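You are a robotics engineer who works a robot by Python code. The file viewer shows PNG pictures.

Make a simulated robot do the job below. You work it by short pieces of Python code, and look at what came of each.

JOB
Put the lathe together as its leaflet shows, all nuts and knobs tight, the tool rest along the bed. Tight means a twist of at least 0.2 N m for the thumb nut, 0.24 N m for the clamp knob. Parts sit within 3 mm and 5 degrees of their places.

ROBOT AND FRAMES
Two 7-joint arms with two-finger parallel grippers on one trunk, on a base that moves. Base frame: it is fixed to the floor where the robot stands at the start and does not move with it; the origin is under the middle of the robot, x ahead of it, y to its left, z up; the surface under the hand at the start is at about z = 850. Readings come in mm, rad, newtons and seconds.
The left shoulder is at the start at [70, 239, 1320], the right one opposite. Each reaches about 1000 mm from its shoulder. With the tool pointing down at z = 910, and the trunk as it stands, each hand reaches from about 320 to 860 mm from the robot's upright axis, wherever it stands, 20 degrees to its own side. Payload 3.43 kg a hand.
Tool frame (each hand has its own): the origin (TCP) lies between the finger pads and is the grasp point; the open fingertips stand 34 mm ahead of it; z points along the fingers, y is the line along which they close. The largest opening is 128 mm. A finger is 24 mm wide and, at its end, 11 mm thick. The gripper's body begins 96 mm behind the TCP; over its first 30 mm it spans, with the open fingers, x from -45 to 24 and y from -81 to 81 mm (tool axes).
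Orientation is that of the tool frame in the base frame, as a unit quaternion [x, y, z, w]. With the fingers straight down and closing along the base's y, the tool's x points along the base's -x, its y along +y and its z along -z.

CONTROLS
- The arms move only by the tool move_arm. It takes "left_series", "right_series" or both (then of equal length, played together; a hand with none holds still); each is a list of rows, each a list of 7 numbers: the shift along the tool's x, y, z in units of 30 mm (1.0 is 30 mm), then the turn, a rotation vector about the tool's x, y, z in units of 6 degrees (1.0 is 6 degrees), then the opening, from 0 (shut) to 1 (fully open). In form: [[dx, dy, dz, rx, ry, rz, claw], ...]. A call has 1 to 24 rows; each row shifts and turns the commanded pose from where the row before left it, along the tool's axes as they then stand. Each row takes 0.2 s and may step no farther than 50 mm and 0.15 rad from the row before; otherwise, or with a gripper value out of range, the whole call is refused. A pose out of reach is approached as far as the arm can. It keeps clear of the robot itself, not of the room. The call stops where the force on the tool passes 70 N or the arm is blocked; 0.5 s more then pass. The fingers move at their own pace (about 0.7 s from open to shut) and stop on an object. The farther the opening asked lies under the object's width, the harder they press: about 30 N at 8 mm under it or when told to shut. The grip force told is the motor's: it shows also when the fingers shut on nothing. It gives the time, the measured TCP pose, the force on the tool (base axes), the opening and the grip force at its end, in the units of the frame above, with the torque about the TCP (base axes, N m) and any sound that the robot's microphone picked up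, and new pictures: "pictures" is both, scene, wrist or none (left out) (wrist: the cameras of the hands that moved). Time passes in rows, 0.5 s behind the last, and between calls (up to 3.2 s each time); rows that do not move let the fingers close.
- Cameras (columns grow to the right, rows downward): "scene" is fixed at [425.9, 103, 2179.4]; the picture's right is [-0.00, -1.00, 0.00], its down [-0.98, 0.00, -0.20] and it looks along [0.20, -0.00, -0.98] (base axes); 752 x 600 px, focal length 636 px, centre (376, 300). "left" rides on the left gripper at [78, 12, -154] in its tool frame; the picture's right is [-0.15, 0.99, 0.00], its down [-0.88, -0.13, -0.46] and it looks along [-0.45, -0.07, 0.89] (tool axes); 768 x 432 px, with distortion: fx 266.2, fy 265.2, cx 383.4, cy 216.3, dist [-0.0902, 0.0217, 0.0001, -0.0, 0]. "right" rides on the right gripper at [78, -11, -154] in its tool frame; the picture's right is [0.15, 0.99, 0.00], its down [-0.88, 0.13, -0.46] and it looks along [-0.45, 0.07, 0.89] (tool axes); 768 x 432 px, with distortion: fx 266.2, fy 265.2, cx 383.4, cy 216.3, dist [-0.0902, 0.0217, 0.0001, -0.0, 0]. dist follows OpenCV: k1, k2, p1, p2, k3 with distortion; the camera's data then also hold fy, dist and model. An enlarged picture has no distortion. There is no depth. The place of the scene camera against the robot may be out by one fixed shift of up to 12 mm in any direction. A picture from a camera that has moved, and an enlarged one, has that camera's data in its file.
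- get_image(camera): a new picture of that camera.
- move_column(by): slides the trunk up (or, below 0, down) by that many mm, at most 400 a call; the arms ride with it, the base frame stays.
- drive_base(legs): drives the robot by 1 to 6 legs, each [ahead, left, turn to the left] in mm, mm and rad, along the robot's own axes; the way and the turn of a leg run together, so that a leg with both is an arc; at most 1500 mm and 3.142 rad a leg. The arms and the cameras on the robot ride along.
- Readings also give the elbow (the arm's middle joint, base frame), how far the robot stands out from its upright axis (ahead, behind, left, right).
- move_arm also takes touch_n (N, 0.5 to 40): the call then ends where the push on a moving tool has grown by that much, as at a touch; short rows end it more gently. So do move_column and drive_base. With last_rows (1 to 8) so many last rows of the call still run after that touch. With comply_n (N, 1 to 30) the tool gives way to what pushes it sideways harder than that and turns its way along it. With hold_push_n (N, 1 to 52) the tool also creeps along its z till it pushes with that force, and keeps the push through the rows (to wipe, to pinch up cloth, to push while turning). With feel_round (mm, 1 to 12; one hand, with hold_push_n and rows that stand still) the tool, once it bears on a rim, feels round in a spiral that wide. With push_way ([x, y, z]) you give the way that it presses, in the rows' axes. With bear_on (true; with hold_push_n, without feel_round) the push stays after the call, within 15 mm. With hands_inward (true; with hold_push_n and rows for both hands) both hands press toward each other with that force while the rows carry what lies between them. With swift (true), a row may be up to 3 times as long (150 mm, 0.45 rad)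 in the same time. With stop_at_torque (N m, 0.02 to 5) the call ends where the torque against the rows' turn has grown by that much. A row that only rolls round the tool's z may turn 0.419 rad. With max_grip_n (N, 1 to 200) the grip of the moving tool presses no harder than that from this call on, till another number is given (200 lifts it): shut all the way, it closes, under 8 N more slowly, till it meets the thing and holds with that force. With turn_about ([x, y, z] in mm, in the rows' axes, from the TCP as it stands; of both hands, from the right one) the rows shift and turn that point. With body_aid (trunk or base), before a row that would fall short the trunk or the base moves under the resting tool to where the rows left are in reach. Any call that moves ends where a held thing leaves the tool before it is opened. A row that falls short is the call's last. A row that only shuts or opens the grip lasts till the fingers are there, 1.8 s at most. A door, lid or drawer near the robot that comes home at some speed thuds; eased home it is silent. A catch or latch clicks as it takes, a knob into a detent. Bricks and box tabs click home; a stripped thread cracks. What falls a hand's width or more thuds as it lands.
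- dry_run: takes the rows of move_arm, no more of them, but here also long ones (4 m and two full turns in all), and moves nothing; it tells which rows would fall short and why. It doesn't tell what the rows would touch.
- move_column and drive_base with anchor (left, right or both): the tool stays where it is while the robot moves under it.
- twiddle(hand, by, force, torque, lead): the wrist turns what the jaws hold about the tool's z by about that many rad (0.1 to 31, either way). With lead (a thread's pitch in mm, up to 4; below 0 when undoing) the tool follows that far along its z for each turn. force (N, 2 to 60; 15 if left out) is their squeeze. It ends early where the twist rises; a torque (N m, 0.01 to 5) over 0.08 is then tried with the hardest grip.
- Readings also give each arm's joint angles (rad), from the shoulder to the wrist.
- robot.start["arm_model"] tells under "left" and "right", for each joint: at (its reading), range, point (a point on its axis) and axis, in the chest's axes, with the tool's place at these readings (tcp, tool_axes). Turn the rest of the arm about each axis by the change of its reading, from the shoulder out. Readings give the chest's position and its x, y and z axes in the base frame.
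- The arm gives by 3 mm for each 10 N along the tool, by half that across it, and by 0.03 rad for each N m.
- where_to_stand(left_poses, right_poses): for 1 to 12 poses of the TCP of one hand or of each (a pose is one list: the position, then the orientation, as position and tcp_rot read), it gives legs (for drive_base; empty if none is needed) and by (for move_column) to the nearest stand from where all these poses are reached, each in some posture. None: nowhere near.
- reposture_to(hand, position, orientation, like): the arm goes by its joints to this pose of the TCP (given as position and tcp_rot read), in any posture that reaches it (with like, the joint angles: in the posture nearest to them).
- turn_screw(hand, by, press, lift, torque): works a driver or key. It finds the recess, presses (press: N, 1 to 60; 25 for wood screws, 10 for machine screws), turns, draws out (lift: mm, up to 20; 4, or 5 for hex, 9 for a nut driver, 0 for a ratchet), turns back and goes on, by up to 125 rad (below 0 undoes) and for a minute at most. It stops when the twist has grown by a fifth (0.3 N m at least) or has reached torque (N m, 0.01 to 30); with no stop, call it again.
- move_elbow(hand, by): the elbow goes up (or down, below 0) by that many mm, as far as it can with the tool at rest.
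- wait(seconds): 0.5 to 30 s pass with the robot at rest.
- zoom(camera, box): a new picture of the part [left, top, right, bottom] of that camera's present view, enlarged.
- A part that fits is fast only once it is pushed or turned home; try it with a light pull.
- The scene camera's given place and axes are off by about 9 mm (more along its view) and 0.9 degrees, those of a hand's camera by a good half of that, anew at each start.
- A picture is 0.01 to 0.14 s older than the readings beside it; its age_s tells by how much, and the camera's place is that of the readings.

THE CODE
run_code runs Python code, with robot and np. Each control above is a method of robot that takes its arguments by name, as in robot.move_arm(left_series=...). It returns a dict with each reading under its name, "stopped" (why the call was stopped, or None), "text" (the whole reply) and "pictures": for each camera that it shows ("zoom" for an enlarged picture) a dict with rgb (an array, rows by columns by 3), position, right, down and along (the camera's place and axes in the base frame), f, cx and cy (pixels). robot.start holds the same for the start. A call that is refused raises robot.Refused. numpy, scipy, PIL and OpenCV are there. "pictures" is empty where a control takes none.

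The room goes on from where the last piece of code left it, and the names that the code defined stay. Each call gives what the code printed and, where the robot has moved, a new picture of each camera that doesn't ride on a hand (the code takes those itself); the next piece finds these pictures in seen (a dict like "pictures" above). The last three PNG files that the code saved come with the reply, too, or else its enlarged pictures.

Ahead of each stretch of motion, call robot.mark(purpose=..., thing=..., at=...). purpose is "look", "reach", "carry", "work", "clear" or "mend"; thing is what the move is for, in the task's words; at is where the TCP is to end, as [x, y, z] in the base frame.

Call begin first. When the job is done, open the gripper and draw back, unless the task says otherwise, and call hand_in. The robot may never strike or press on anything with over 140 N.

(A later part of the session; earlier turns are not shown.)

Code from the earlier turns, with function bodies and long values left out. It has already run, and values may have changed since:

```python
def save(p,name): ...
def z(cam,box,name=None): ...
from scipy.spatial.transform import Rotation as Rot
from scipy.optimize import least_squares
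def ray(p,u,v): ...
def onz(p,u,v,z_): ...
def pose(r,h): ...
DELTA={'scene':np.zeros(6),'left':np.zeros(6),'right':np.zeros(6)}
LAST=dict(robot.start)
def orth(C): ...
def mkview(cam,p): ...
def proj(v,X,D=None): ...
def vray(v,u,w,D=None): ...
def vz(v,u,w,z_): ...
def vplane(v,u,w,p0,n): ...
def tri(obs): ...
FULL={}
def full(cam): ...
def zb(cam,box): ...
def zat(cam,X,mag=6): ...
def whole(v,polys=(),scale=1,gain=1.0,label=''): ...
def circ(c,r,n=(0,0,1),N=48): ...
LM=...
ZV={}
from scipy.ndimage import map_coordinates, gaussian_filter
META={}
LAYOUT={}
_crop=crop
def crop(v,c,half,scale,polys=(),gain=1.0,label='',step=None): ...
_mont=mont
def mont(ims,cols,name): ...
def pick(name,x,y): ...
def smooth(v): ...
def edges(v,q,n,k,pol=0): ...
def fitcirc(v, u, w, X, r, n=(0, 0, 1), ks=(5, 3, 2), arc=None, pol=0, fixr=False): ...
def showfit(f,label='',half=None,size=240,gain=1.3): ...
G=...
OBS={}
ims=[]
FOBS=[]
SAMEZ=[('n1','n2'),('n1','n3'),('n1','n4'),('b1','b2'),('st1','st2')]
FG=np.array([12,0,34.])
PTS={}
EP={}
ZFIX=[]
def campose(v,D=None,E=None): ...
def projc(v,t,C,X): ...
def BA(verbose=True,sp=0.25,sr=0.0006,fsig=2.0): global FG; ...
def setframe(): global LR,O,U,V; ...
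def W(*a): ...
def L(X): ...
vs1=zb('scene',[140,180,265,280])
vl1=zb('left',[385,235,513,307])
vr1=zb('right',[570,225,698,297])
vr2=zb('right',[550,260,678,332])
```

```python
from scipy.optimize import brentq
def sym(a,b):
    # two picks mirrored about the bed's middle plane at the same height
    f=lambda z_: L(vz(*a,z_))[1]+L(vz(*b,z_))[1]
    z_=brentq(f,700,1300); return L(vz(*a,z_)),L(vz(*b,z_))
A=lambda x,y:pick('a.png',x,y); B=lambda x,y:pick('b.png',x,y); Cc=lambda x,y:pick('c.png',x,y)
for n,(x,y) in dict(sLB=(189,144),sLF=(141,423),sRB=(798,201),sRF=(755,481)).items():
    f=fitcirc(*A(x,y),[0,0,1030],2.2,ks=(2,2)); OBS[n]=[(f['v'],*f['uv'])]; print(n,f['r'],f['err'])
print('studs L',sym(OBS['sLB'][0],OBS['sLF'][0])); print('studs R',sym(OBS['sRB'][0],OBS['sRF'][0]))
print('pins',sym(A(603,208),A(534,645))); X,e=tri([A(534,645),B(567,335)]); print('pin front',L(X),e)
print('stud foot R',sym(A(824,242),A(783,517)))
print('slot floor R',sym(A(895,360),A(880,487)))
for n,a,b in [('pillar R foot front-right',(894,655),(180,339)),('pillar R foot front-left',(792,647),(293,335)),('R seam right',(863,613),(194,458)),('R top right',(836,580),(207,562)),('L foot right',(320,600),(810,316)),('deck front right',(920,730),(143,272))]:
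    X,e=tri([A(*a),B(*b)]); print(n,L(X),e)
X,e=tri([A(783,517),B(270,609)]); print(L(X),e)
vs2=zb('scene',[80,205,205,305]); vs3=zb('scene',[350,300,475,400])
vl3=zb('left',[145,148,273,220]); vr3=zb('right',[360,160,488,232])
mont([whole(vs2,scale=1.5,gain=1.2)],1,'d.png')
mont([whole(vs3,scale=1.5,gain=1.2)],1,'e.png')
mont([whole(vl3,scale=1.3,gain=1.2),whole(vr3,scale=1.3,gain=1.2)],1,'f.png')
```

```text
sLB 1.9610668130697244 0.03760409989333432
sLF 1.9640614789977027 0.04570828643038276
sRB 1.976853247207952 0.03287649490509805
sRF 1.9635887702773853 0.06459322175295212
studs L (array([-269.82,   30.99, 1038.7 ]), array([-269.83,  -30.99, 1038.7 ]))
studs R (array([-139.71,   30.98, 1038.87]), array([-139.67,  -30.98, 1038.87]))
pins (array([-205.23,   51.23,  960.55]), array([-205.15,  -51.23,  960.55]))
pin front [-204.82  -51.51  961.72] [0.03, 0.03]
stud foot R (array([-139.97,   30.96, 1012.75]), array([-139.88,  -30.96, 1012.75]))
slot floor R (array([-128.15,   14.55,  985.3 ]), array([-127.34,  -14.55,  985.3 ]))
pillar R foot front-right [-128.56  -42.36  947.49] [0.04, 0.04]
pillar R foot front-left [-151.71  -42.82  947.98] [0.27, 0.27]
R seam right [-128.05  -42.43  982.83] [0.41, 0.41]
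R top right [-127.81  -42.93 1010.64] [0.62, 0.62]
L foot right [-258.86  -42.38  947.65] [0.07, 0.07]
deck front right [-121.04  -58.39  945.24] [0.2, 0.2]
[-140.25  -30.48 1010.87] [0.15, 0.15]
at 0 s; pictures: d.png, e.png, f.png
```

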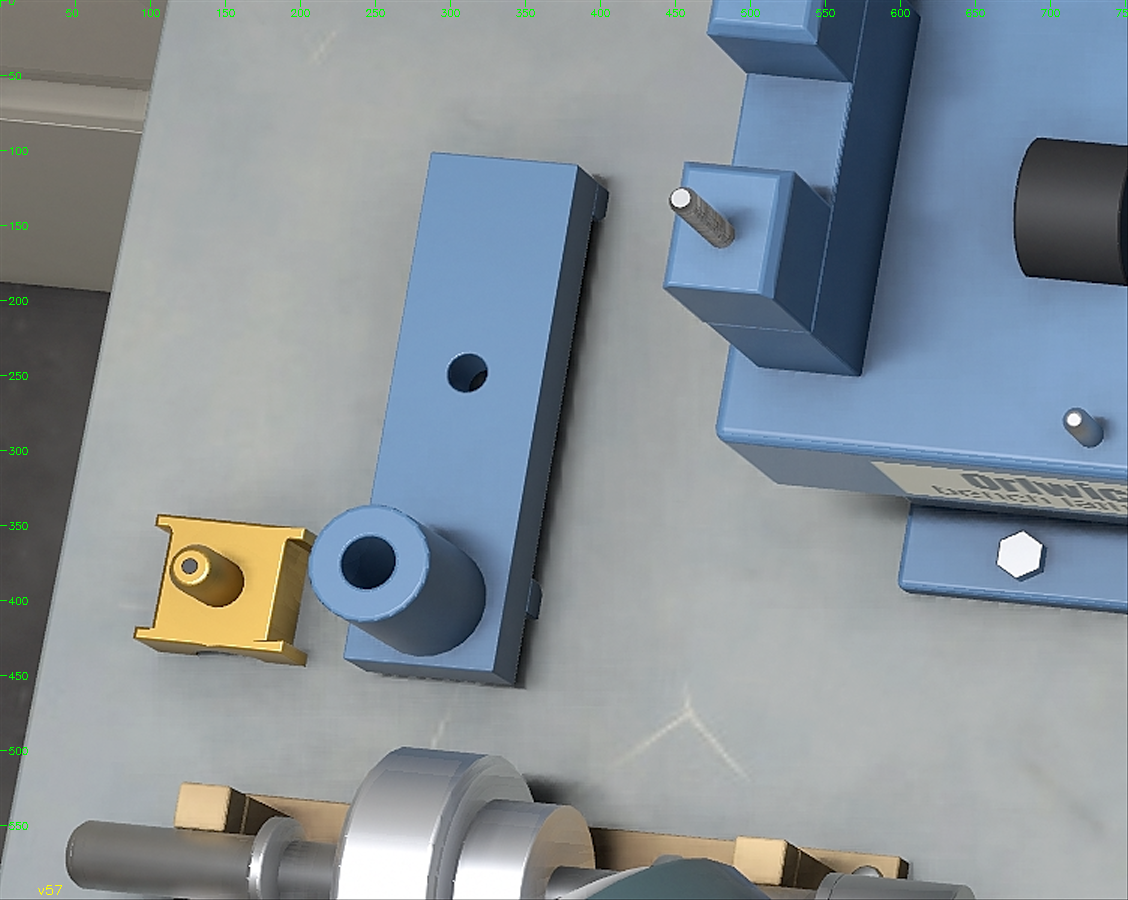

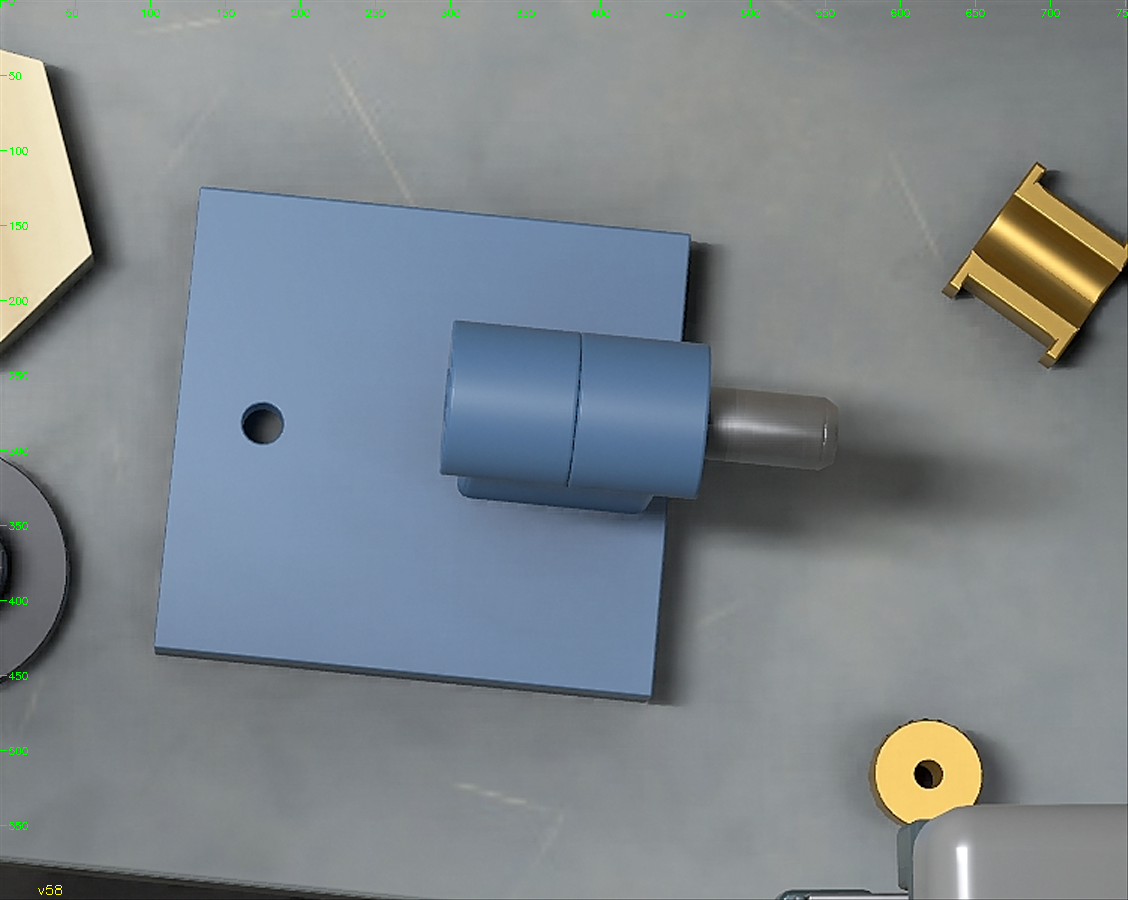

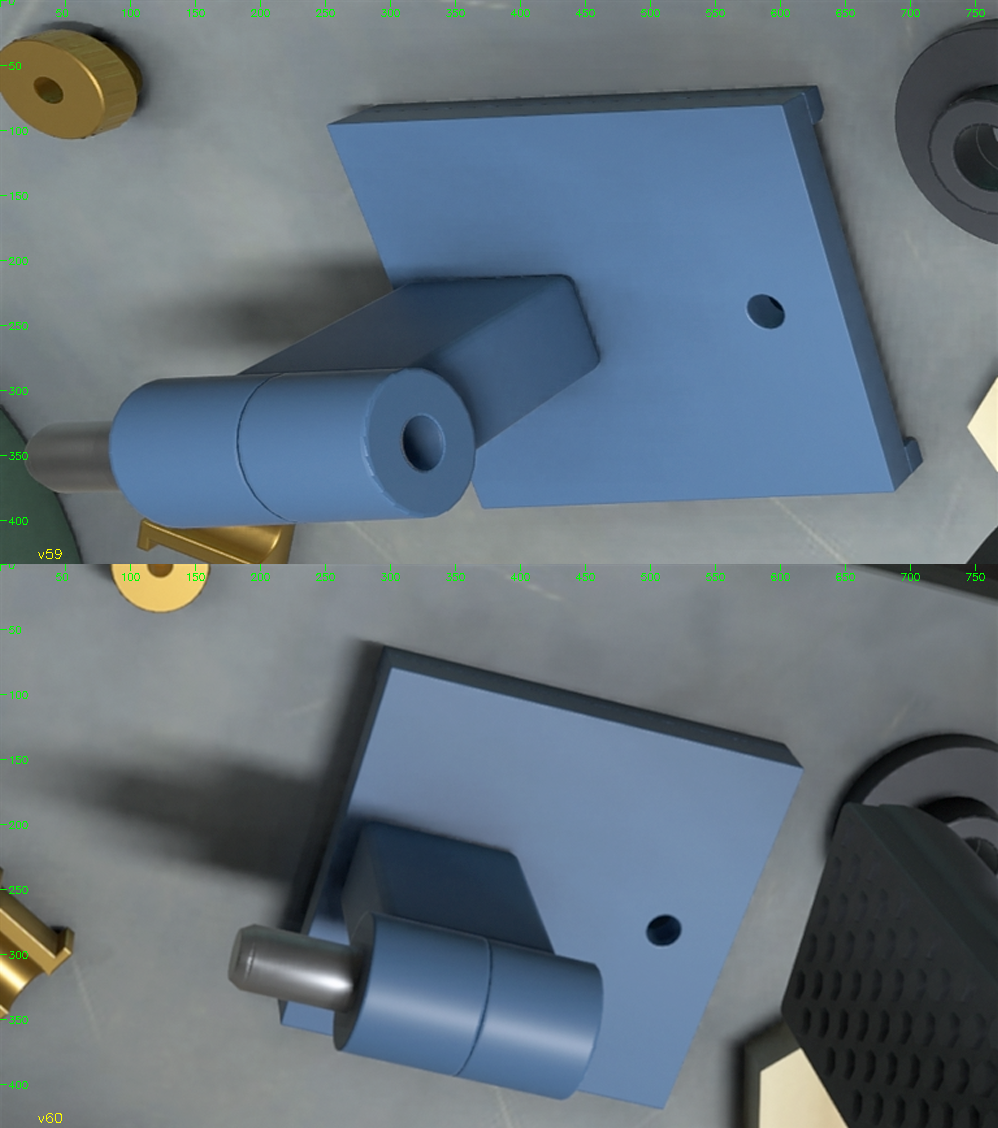

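```python
Dd=lambda x,y:pick('d.png',x,y); Ee=lambda x,y:pick('e.png',x,y); Ff=lambda x,y:pick('f.png',x,y)
def T(n,*obs,add=False):
    X,e=tri(obs); print(n,L(X),e)
    if add: OBS[n]=list(obs)
    return X
TC={}
TC['bl']=T('tail back-left',Ee(200,187),Ff(893,491),Ff(662,1108))
TC['br']=T('tail back-right',Ee(691,235),Ff(482,508),Ff(281,1024))
TC['fl']=T('tail front-left',Ee(155,647),Ff(782,104),Ff(803,769))
TC['fr']=T('tail front-right',Ee(651,696),Ff(328,125),Ff(392,667))
zt=L(PTS['th'])[2]
print('col foot',L(vz(*Ff(570,276),zt)),L(vz(*Ff(600,360),zt)),L(vz(*Ff(516,852),zt)),L(vz(*Ff(365,824),zt)))
print('lip',L(vz(*Ff(922,461),852)),L(vz(*Ff(915,438),852)),L(vz(*Ff(818,86),852)),L(vz(*Ff(824,118),852)))
c=vplane(*Ff(424,443),W(0,-195.05,0),V); print('bore',L(c))
f=fitcirc(*Ff(424,443),c,6.3,U); print(f['r'],f['err'],L(f['c']))
f2=fitcirc(*Ff(420,443),c,17,U,arc=(-90,90)); print(f2['r'],f2['err'],L(f2['c']))
zb_=L(c)[2]
for q in [(454,321),(441,473),(711,345),(696,498),(838,400),(833,462),(712,387),(704,458)]: print(q,L(vz(*Ee(*q),zb_)))
# banjo
f3=fitcirc(*Dd(467,372),[0,0,868],4.7); f4=fitcirc(*Cc(432,877),[0,0,868],4.7,ks=(3,2))
bh=T('bh',(f3['v'],*f3['uv']),(f4['v'],*f4['uv']),add=True); print(f3['r'])
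f5=fitcirc(*Dd(368,562),[0,0,910],6.2); f6=fitcirc(*Cc(608,843),[0,0,910],6.2,ks=(3,2))
bp=T('bp',(f5['v'],*f5['uv']),(f6['v'],*f6['uv']),add=True); print(f5['r'])
f7=fitcirc(*Dd(368,562),bp,14); print(f7['r'])
for q in [(432,152),(578,164),(344,657),(495,670)]: print(q,L(vz(*Dd(*q),bh[2])))
for q in [(608,190),(603,219),(541,590),(538,619)]: print('lip',q,L(vz(*Dd(*q),852)))
vb=zb('scene',[240,210,440,300])
mont([whole(vb,scale=1.5)],1,'a.png')
mont([showfit(x) for x in (f,f2,f3,f4,f5,f6,f7)],4,'b.png')
```

```text
tail back-left [ 150.34 -141.43  867.6 ] [0.17, 0.1, 0.08]
tail back-right [ 264.83 -141.37  867.8 ] [0.33, 0.13, 0.25]
tail front-left [ 150.41 -248.76  867.49] [0.26, 0.21, 0.31]
tail front-right [ 264.73 -248.68  867.53] [0.31, 0.18, 0.18]
col foot [ 217.83 -206.82  867.65] [ 217.84 -183.32  867.65] [ 216.85 -207.25  867.65] [ 258.87 -205.11  867.65]
lip [ 148.31 -143.15  852.  ] [ 148.47 -150.31  852.  ] [ 148.12 -249.49  852.  ] [ 148.87 -241.23  852.  ]
bore [ 209.31 -195.05  946.63]
6.205102398366482 0.2284650111403015 [ 209.31 -195.23  946.9 ]
16.65652469436864 0.16808750127405908 [ 209.31 -195.34  947.34]
(454, 321) [ 210.49 -178.2   946.63]
(441, 473) [ 210.73 -211.64  946.63]
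(711, 345) [ 266.78 -177.93  946.63]
(696, 498) [ 266.32 -211.6   946.63]
(838, 400) [ 295.29 -187.24  946.63]
(833, 462) [ 295.28 -200.85  946.63]
(712, 387) [ 267.76 -187.1   946.63]
(704, 458) [ 267.32 -202.75  946.63]
bh [-380.52  -31.29  869.42] [0.01, 0.01]
4.829337635719742
bp [-379.95  -87.25  905.69] [0.05, 0.05]
6.362835066628943
13.761390494869701
(432, 152) [-398.48   22.33  869.42]
(578, 164) [-362.9    22.79  869.42]
(344, 657) [-397.46 -103.03  869.42]
(495, 670) [-361.29 -102.64  869.42]
lip (608, 190) [-361.74   21.96  852.  ]
lip (603, 219) [-361.71   14.56  852.  ]
lip (541, 590) [-360.9   -78.73  852.  ]
lip (538, 619) [-360.39  -85.88  852.  ]
at 0 s; pictures: a.png, b.png
```

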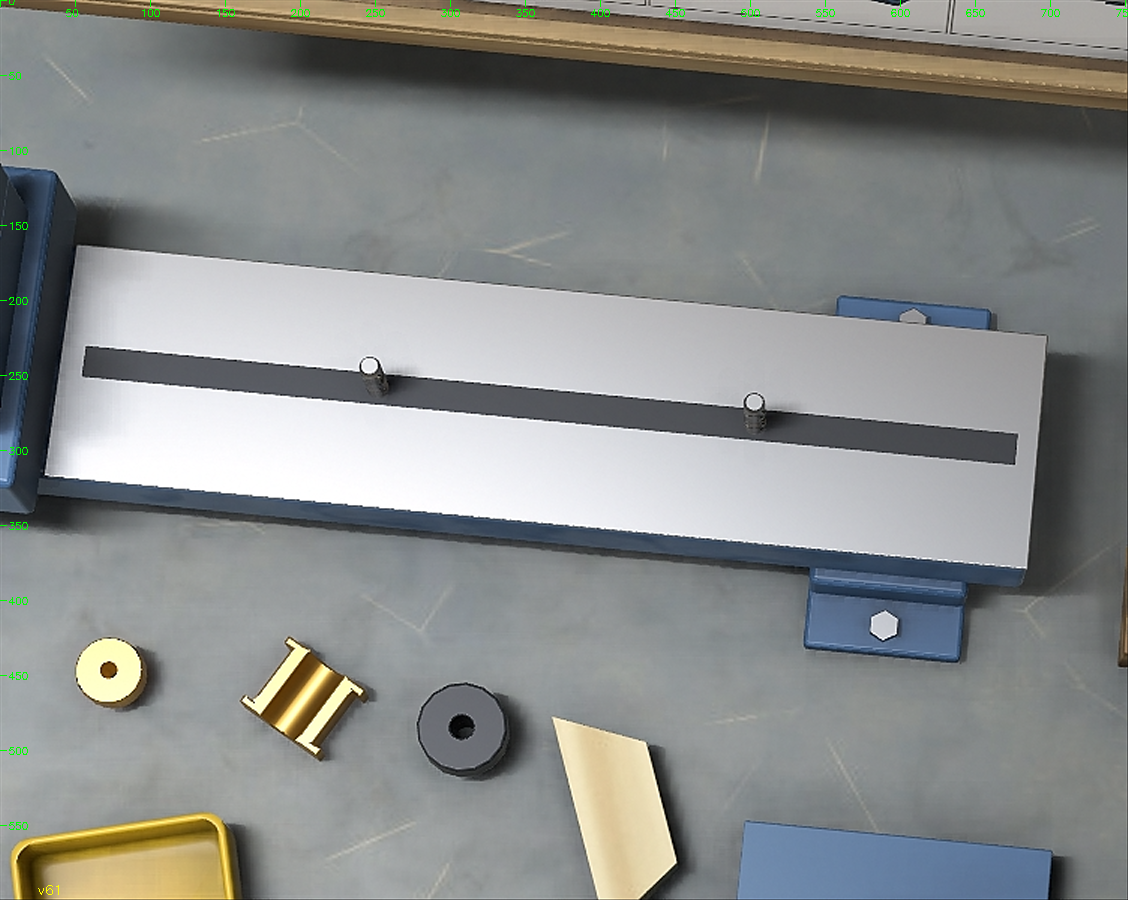

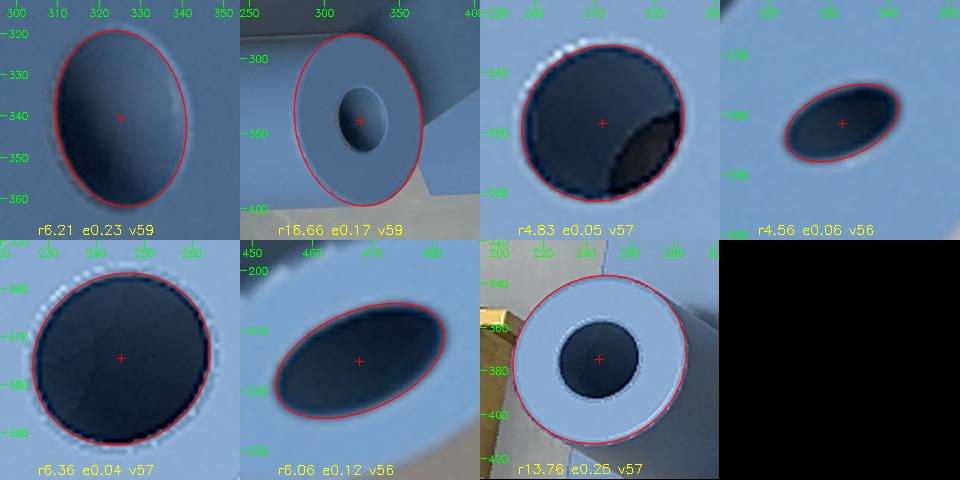

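```python
print('bed right end',sym(A(1048,335),A(1027,567))); print('bed left',sym(A(77,245),A(46,475)))
FS,FL,FR=FULL['scene'],FULL['left'],FULL['right']
for n,q,zz in [('stand front-left',(238,175),860),('stand front-right',(473,197),860),('table fl',(68,368),851),('table f',(415,403),851),('table bl',(108,151),851)]:
    X=vz(FS,*q,zz); print(n,X,L(X))
ims=[whole(zb('left',[150,0,520,208]),gain=1.8),whole(zb('right',[250,0,620,208]),gain=1.8)]
mont(ims,1,'a.png')
mont([whole(zb('scene',[290,440,540,600]),gain=1.5),],1,'b.png')
mont([whole(zb('scene',[640,110,752,230]),gain=1.2),whole(zb('right',[0,280,160,380]),gain=1.2)],1,'c.png')
```

```text
bed right end (array([244.8 ,  44.37, 909.38]), array([244.57, -44.37, 909.38]))
bed left (array([-118.85,   44.52,  907.02]), array([-118.16,  -44.52,  907.02]))
stand front-left [965.82 415.55 860.  ] [-178.31  156.07  860.  ]
stand front-right [ 910.86 -102.82  860.  ] [342.98 155.56 860.  ]
table fl [541.87 759.47 851.  ] [-476.06 -301.5   851.  ]
table f [465.14  31.73 851.  ] [ 255.72 -301.78  851.  ]
table bl [1028.91  712.47  851.  ] [-480.19  187.79  851.  ]
at 0 s; pictures: a.png, b.png, c.png
```

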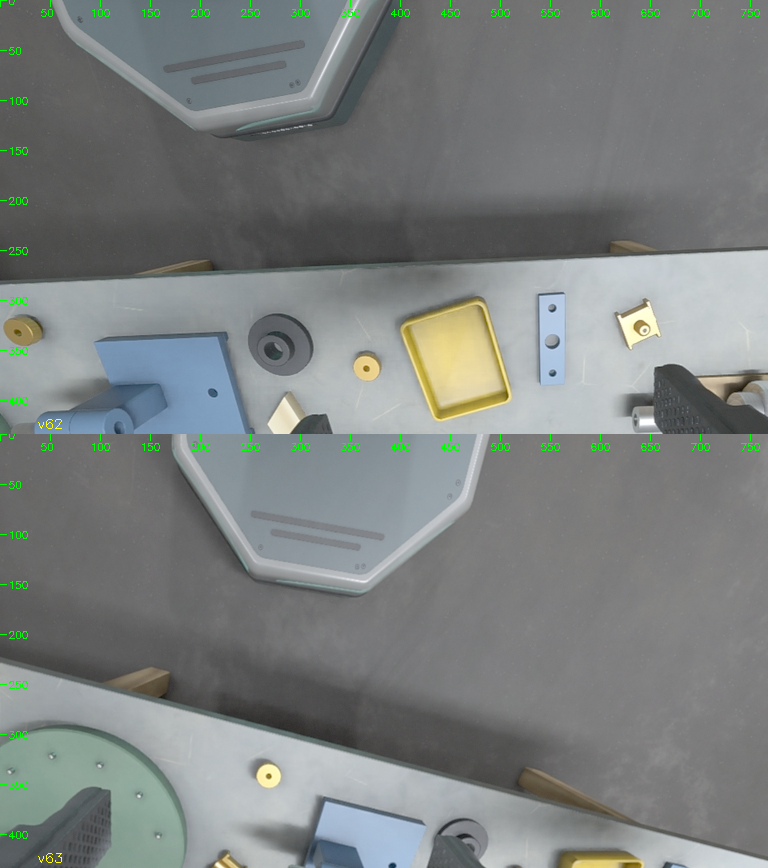

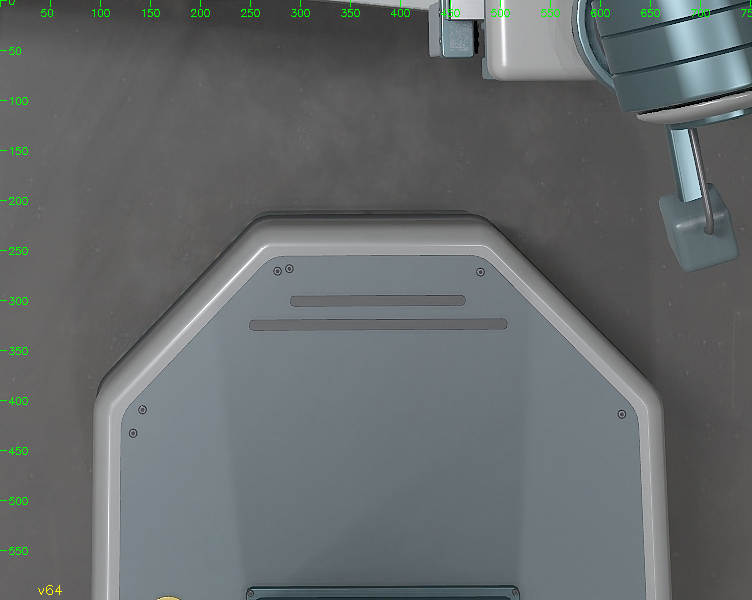

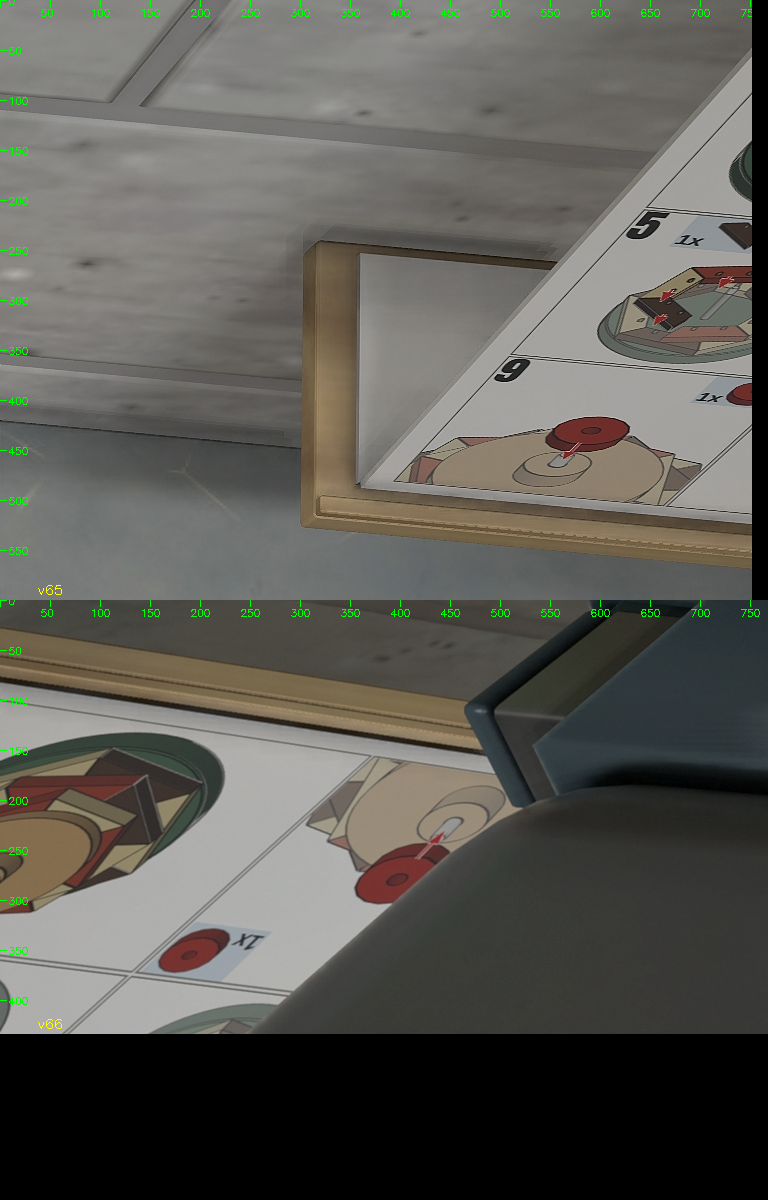

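```python
X=vplane(*Cc(318,240),W(0,188,0),V); print('shelf at wall',L(X))
print('wall/table line',L(vz(*Cc(150,436),851)))
zs=X[2]
print('shelf front',L(vz(*Cc(302,518),zs)),L(vz(FS,238,173,zs)),L(vz(FS,473,195,zs)))
X=vplane(*Cc(360,253),W(0,188,0),V); print('board at wall',L(X))
X=vplane(FS,209,53,W(0,60,0),V); print(L(X)); 
for vv in (100,130,160,188): print(vv,L(vplane(FS,209,53,W(0,vv,0),V)),L(vplane(FS,495,78,W(0,vv,0),V)))
for q in [(212,262),(614,244),(168,671),(523,770)]:
    X=vz(*A(*q),0); print('leg',X,L(X))
T('base front screw',B(480,272),A(189,101),A(261,547))
print(vz(*B(380,212),250))
```

```text
shelf at wall [ 671.5   188.   1066.61]
wall/table line [692.37 192.66 851.  ]
shelf front [ 666.9    77.84 1066.61] [-122.25   80.43 1066.61] [ 318.19   79.96 1066.61]
board at wall [ 690.62  188.   1058.95]
[ -59.6    60.   1498.93]
100 [ -83.21  100.   1432.6 ] [ 292.03  100.   1433.16]
130 [-100.92  130.   1382.85] [ 299.05  130.   1383.45]
160 [-118.62  160.   1333.1 ] [ 306.07  160.   1333.73]
188 [-135.15  188.   1286.67] [ 312.63  188.   1287.33]
leg [ 502.37 -298.01    0.  ] [ 579.76 -230.31    0.  ]
leg [606.14 691.24   0.  ] [-414.91 -230.45    0.  ]
leg [ 495.61 -304.51    0.  ] [ 586.94 -236.35    0.  ]
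leg [609.01 680.6    0.  ] [-404.62 -226.48    0.  ]
base front screw [ 409.28 -519.77  260.56] [0.65, 0.38, 0.28]
[287.76  -2.67 250.  ]
at 0 s; pictures: none, as the robot has not moved
```

```python
T('leaf2 knob',Cc(591,430),Cc(397,880)); T('leaf2 arrow',Cc(564,459),Cc(443,832)); T('leaf2 panel corner',Cc(664,505),Cc(374,757))
v1=zb('scene',[225,155,300,200]); v2=zb('scene',[430,165,505,215]); 
mont([whole(v1,gain=1.2),whole(v2,gain=1.2)],2,'d.png')
v3=zb('left',[0,300,240,432]); v4=zb('right',[0,255,200,368])
mont([whole(v3,gain=1.3),whole(v4,gain=1.3)],1,'e.png')
```

```text
leaf2 knob [ 753.3   106.77 1103.61] [0.08, 0.08]
leaf2 arrow [ 753.5   102.92 1084.32] [0.19, 0.19]
leaf2 panel corner [ 803.3    99.   1059.04] [0.19, 0.19]
at 0 s; pictures: d.png, e.png
```

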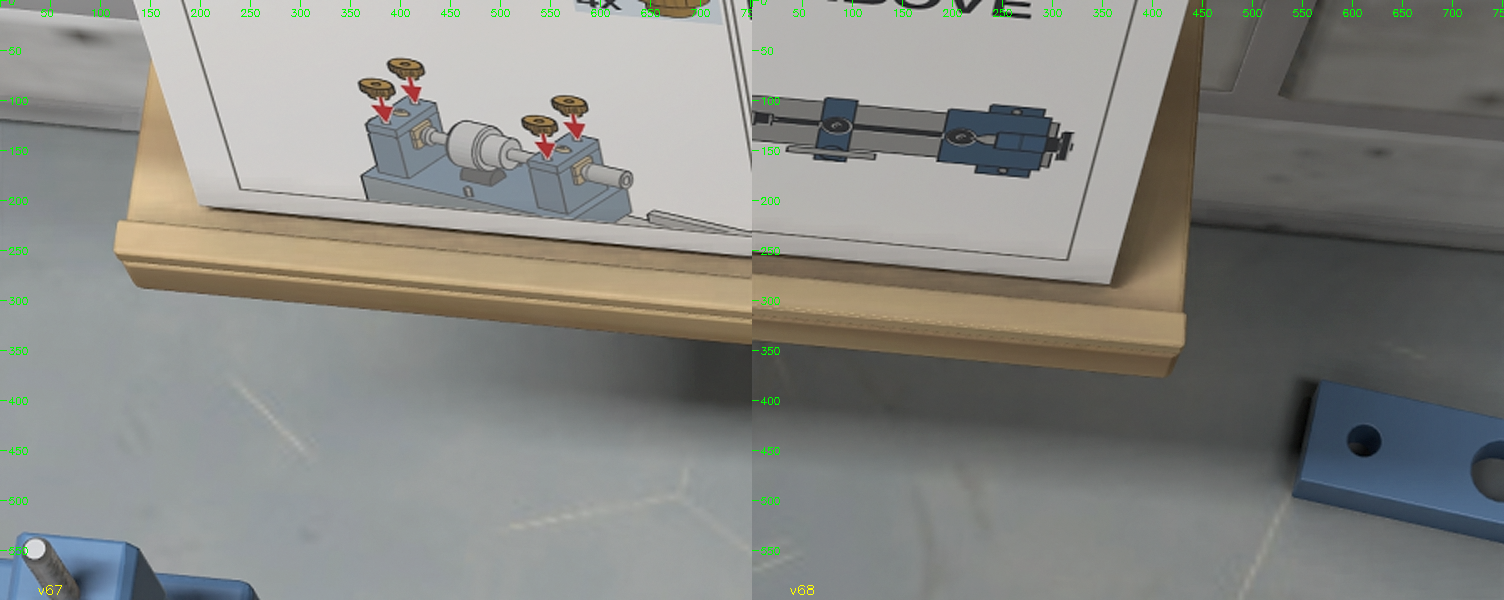

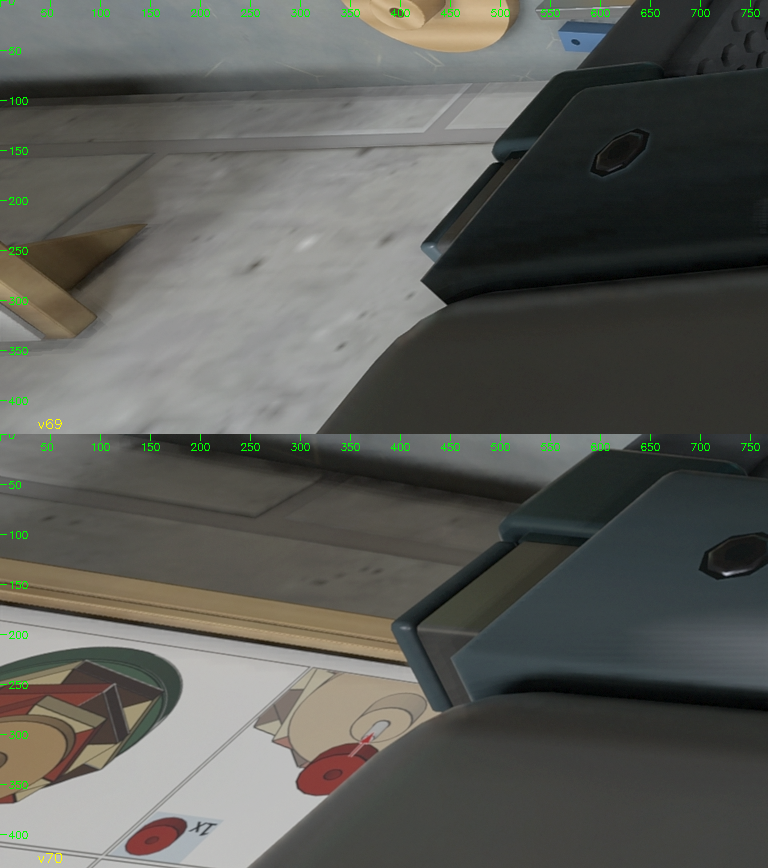

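```python
va=zb('scene',[420,195,545,295]); vb=zb('left',[140,235,268,307]); vc=zb('right',[290,222,418,294])
mont([whole(va,scale=1.5,gain=1.2)],1,'a.png')
mont([whole(vb,scale=1.4,gain=1.3),whole(vc,scale=1.4,gain=1.3)],1,'b.png')
vg=zb('scene',[110,125,235,225])
mont([whole(vg,scale=1.5,gain=1.2)],1,'c.png')
```

```text
at 0 s; pictures: a.png, b.png, c.png
```

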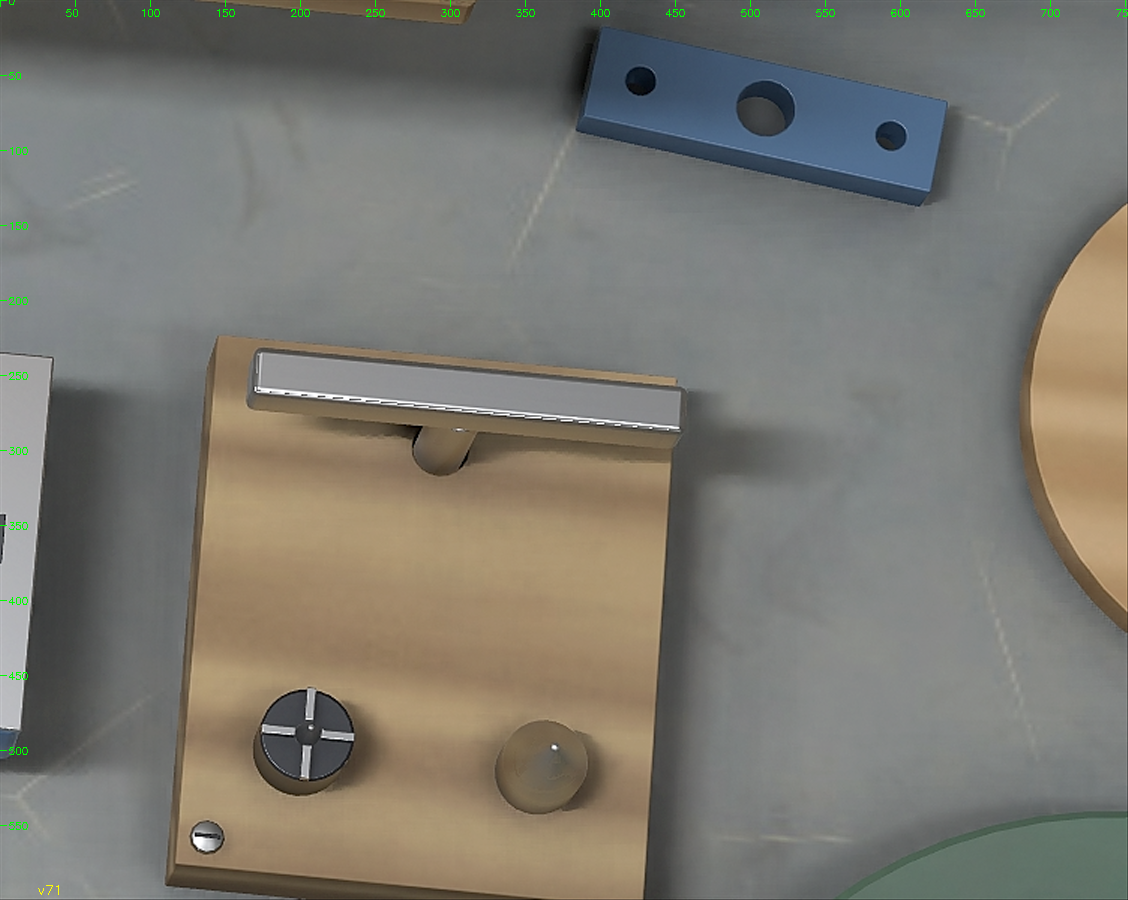

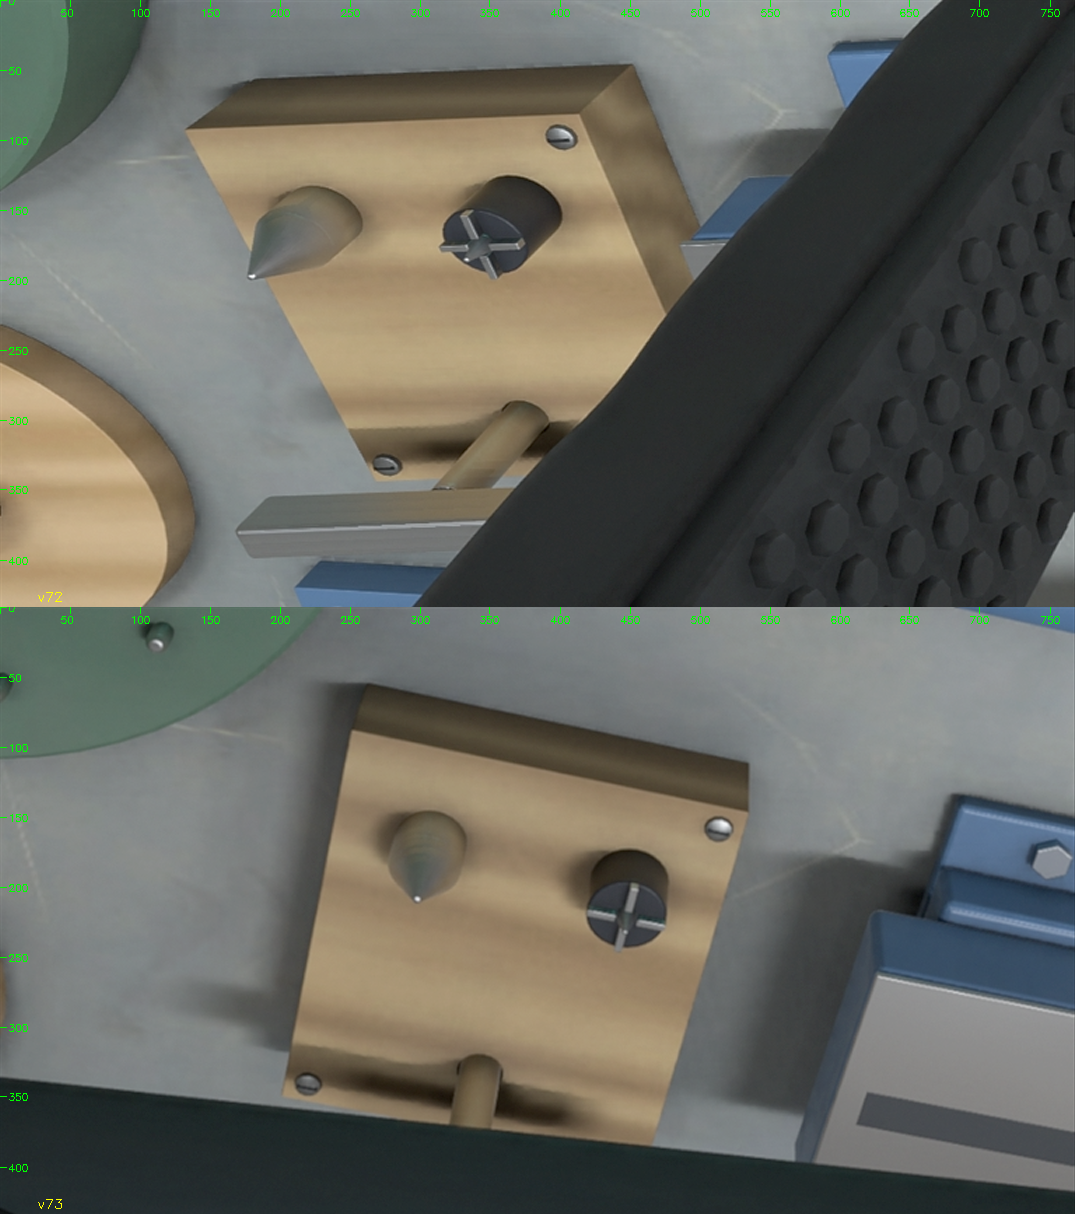

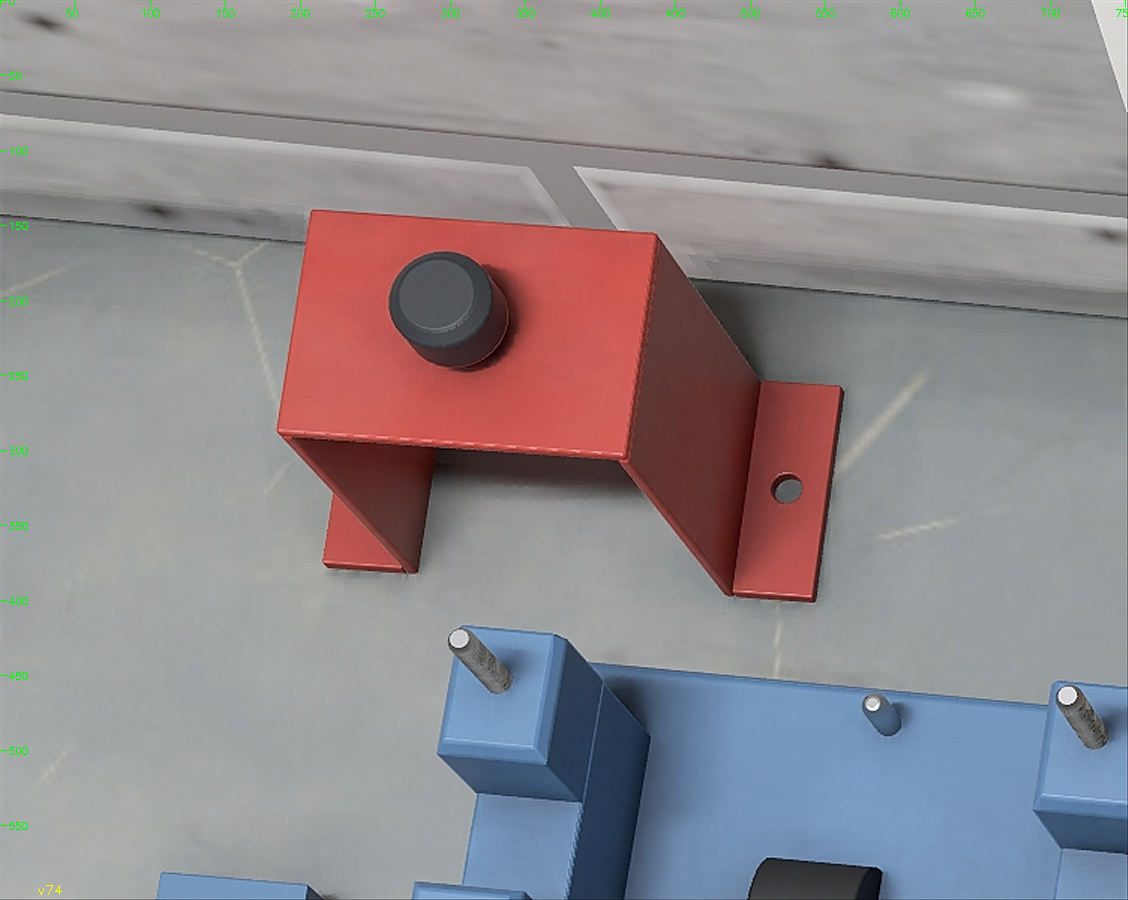

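```python
T('tc tip',A(554,747),B(252,276),B(417,899),add=True); T('dc tip',A(311,728),B(466,258),B(624,932),add=True)
T('holder fl',A(175,864),B(581,114),B(748,811),add=False); T('holder fl foot',A(165,885),B(634,65),B(749,763),add=False)
T('dc face',A(307,734),B(482,241),B(627,914))
T('rest end top front',A(682,431),B(238,531)); T('rest end top back',A(686,390),B(254,557)); T('rest end bottom front',A(678,446),B(268,498))
T('rest hole',A(441,449),B(524,420),B(480,1069))
print('rest left',L(vz(*A(253,391),927)),L(vz(*A(257,350),927)))
for q in [(640,80),(765,108),(891,135),(601,27),(948,101),(928,191),(580,117)]: print('cap1',L(vz(*A(*q),863)))
print('guard hole',L(vz(*Cc(787,488),853.5)))
for q in [(843,387),(817,594),(323,562),(403,567),(733,592),(760,381)]: print('flange',L(vz(*Cc(*q),853.5)))
for zz in (925,930,935):
    print(zz,[L(vz(*Cc(*q),zz))[:2] for q in [(311,210),(657,234),(628,457),(277,431)]])
print([L(vz(*Cc(436,291),zz)) for zz in (945,950,955)])
AM=robot.start['arm_model']
def fk(h,q):
    m=AM[h]; Rr=np.eye(3); t=np.zeros(3); pts=[]; axs=[]
    for i in range(7):
        a=np.array(m['axis'][i]); a=a/np.linalg.norm(a); p=np.array(m['point'][i])
        pts.append(Rr@p+t); axs.append(Rr@a)
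        Ri=Rot.from_rotvec(a*(q[i]-m['at'][i])).as_matrix()
        t=Rr@(p-Ri@p)+t; Rr=Rr@Ri
    return Rr@np.array(m['tcp'])+t, Rr@orth(np.array(m['tool_axes']).T), np.array(pts), np.array(axs)
def chest(r): return np.array(r['chest position']),np.array(r['chest axes']).T
for h in ('left','right'):
    c,Cx=chest(LAST); p,Rr,pts,_=fk(h,LAST[h+'_joint angles']); print(Cx@p+c,LAST[h+'_position'],Cx@pts[3]+c,LAST[h+'_elbow'],np.round(Cx@Rr,3).tolist())
    print(np.linalg.norm(pts[3]-pts[1]),np.linalg.norm(pts[5]-pts[3]),np.linalg.norm(p-pts[5]))
```

```text
tc tip [367.71 -34.98 901.04] [0.09, 0.1, 0.03]
dc tip [312.02 -35.07 897.18] [0.07, 0.18, 0.22]
holder fl [285.12 -64.56 872.63] [0.28, 0.37, 0.09]
holder fl foot [285.02 -64.47 847.87] [0.26, 0.33, 0.07]
dc face [311.93 -35.29 890.04] [0.41, 0.27, 0.31]
rest end top front [389.08  37.64 920.13] [0.32, 0.32]
rest end top back [389.35  47.72 919.82] [0.46, 0.46]
rest end bottom front [390.42  37.91 907.4 ] [0.34, 0.34]
rest hole [339.88  41.78 873.65] [0.13, 0.82, 0.77]
rest left [290.    35.12 927.  ] [290.15  44.94 927.  ]
cap1 [382.73 142.39 863.  ]
cap1 [413.34 138.22 863.  ]
cap1 [444.11 134.34 863.  ]
cap1 [372.42 155.   863.  ]
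cap1 [457.38 144.33 863.  ]
cap1 [453.8  121.02 863.  ]
cap1 [368.86 131.56 863.  ]
guard hole [-268.88  139.88  853.5 ]
flange [-259.11  167.48  853.5 ]
flange [-257.29  113.25  853.5 ]
flange [-379.89  109.61  853.5 ]
flange [-360.02  110.25  853.5 ]
flange [-277.97  111.75  853.5 ]
flange [-279.86  167.04  853.5 ]
925 [array([-367.26,  171.23]), array([-284.83,  173.18]), array([-282.8 ,  117.32]), array([-365.82,  115.7 ])]
930 [array([-365.07,  169.15]), array([-282.97,  171.09]), array([-280.94,  115.45]), array([-363.63,  113.83])]
935 [array([-362.88,  167.06]), array([-281.1,  169. ]), array([-279.09,  113.58]), array([-361.45,  111.97])]
[array([-326.21,  145.86,  945.  ]), array([-324.15,  143.84,  950.  ]), array([-322.09,  141.83,  955.  ])]
[ 522.36  380.7  1179.37] [527.3, 381.2, 1177.1] [ 260.86  562.01 1531.16] [261.6, 563.2, 1531.7] [[-1.0, -0.001, 0.004], [-0.001, 1.0, 0.002], [-0.004, 0.002, -1.0]]
429.6828041683056 338.19149821735334 236.00881339507984
[ 434.68  -52.85 1228.97] [439.2, -51.8, 1226.2] [ 478.01 -369.48 1353.99] [479.9, -369.1, 1355.5] [[-1.0, 0.002, 0.002], [0.002, 1.0, 0.001], [-0.002, 0.001, -1.0]]
429.64415451405455 338.23112126897723 236.00510587478502
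at 0 s; pictures: none, as the robot has not moved
```

```python
va=zb('scene',[655,180,717,230]); vb=zb('right',[20,272,148,344])
mont([crop(va,(376,300),(280,200),2,gain=1.2),crop(vb,(250,170),(140,100),4,gain=1.4)],1,'a.png')
vl=zb('left',[120,170,420,400]); vr=zb('left',[440,150,740,380])
def tl(v,X): return np.asarray(X,float)@v['R'].T+v['P']
def tool(v,X): return (np.asarray(X,float)-v['P'])@v['R']
def grid(v,x,sy): 
    return [(tl(v,[[x,sy*y,34],[x,sy*y,-96]]),(255,0,0)) for y in (64,74,84,94)]+[(tl(v,[[x,sy*64,z_],[x,sy*94,z_]]),(0,255,255)) for z_ in (34,14,-6,-26,-46,-66,-86)]
mont([whole(vl,grid(vl,12,-1),scale=1.3,gain=2),whole(vr,grid(vr,12,1),scale=1.3,gain=2)],1,'b.png')
vg=zb('scene',[420,360,570,500])
mont([whole(vg,scale=1.5,gain=1.2)],1,'c.png')
```

```text
at 0 s; pictures: a.png, b.png, c.png
```

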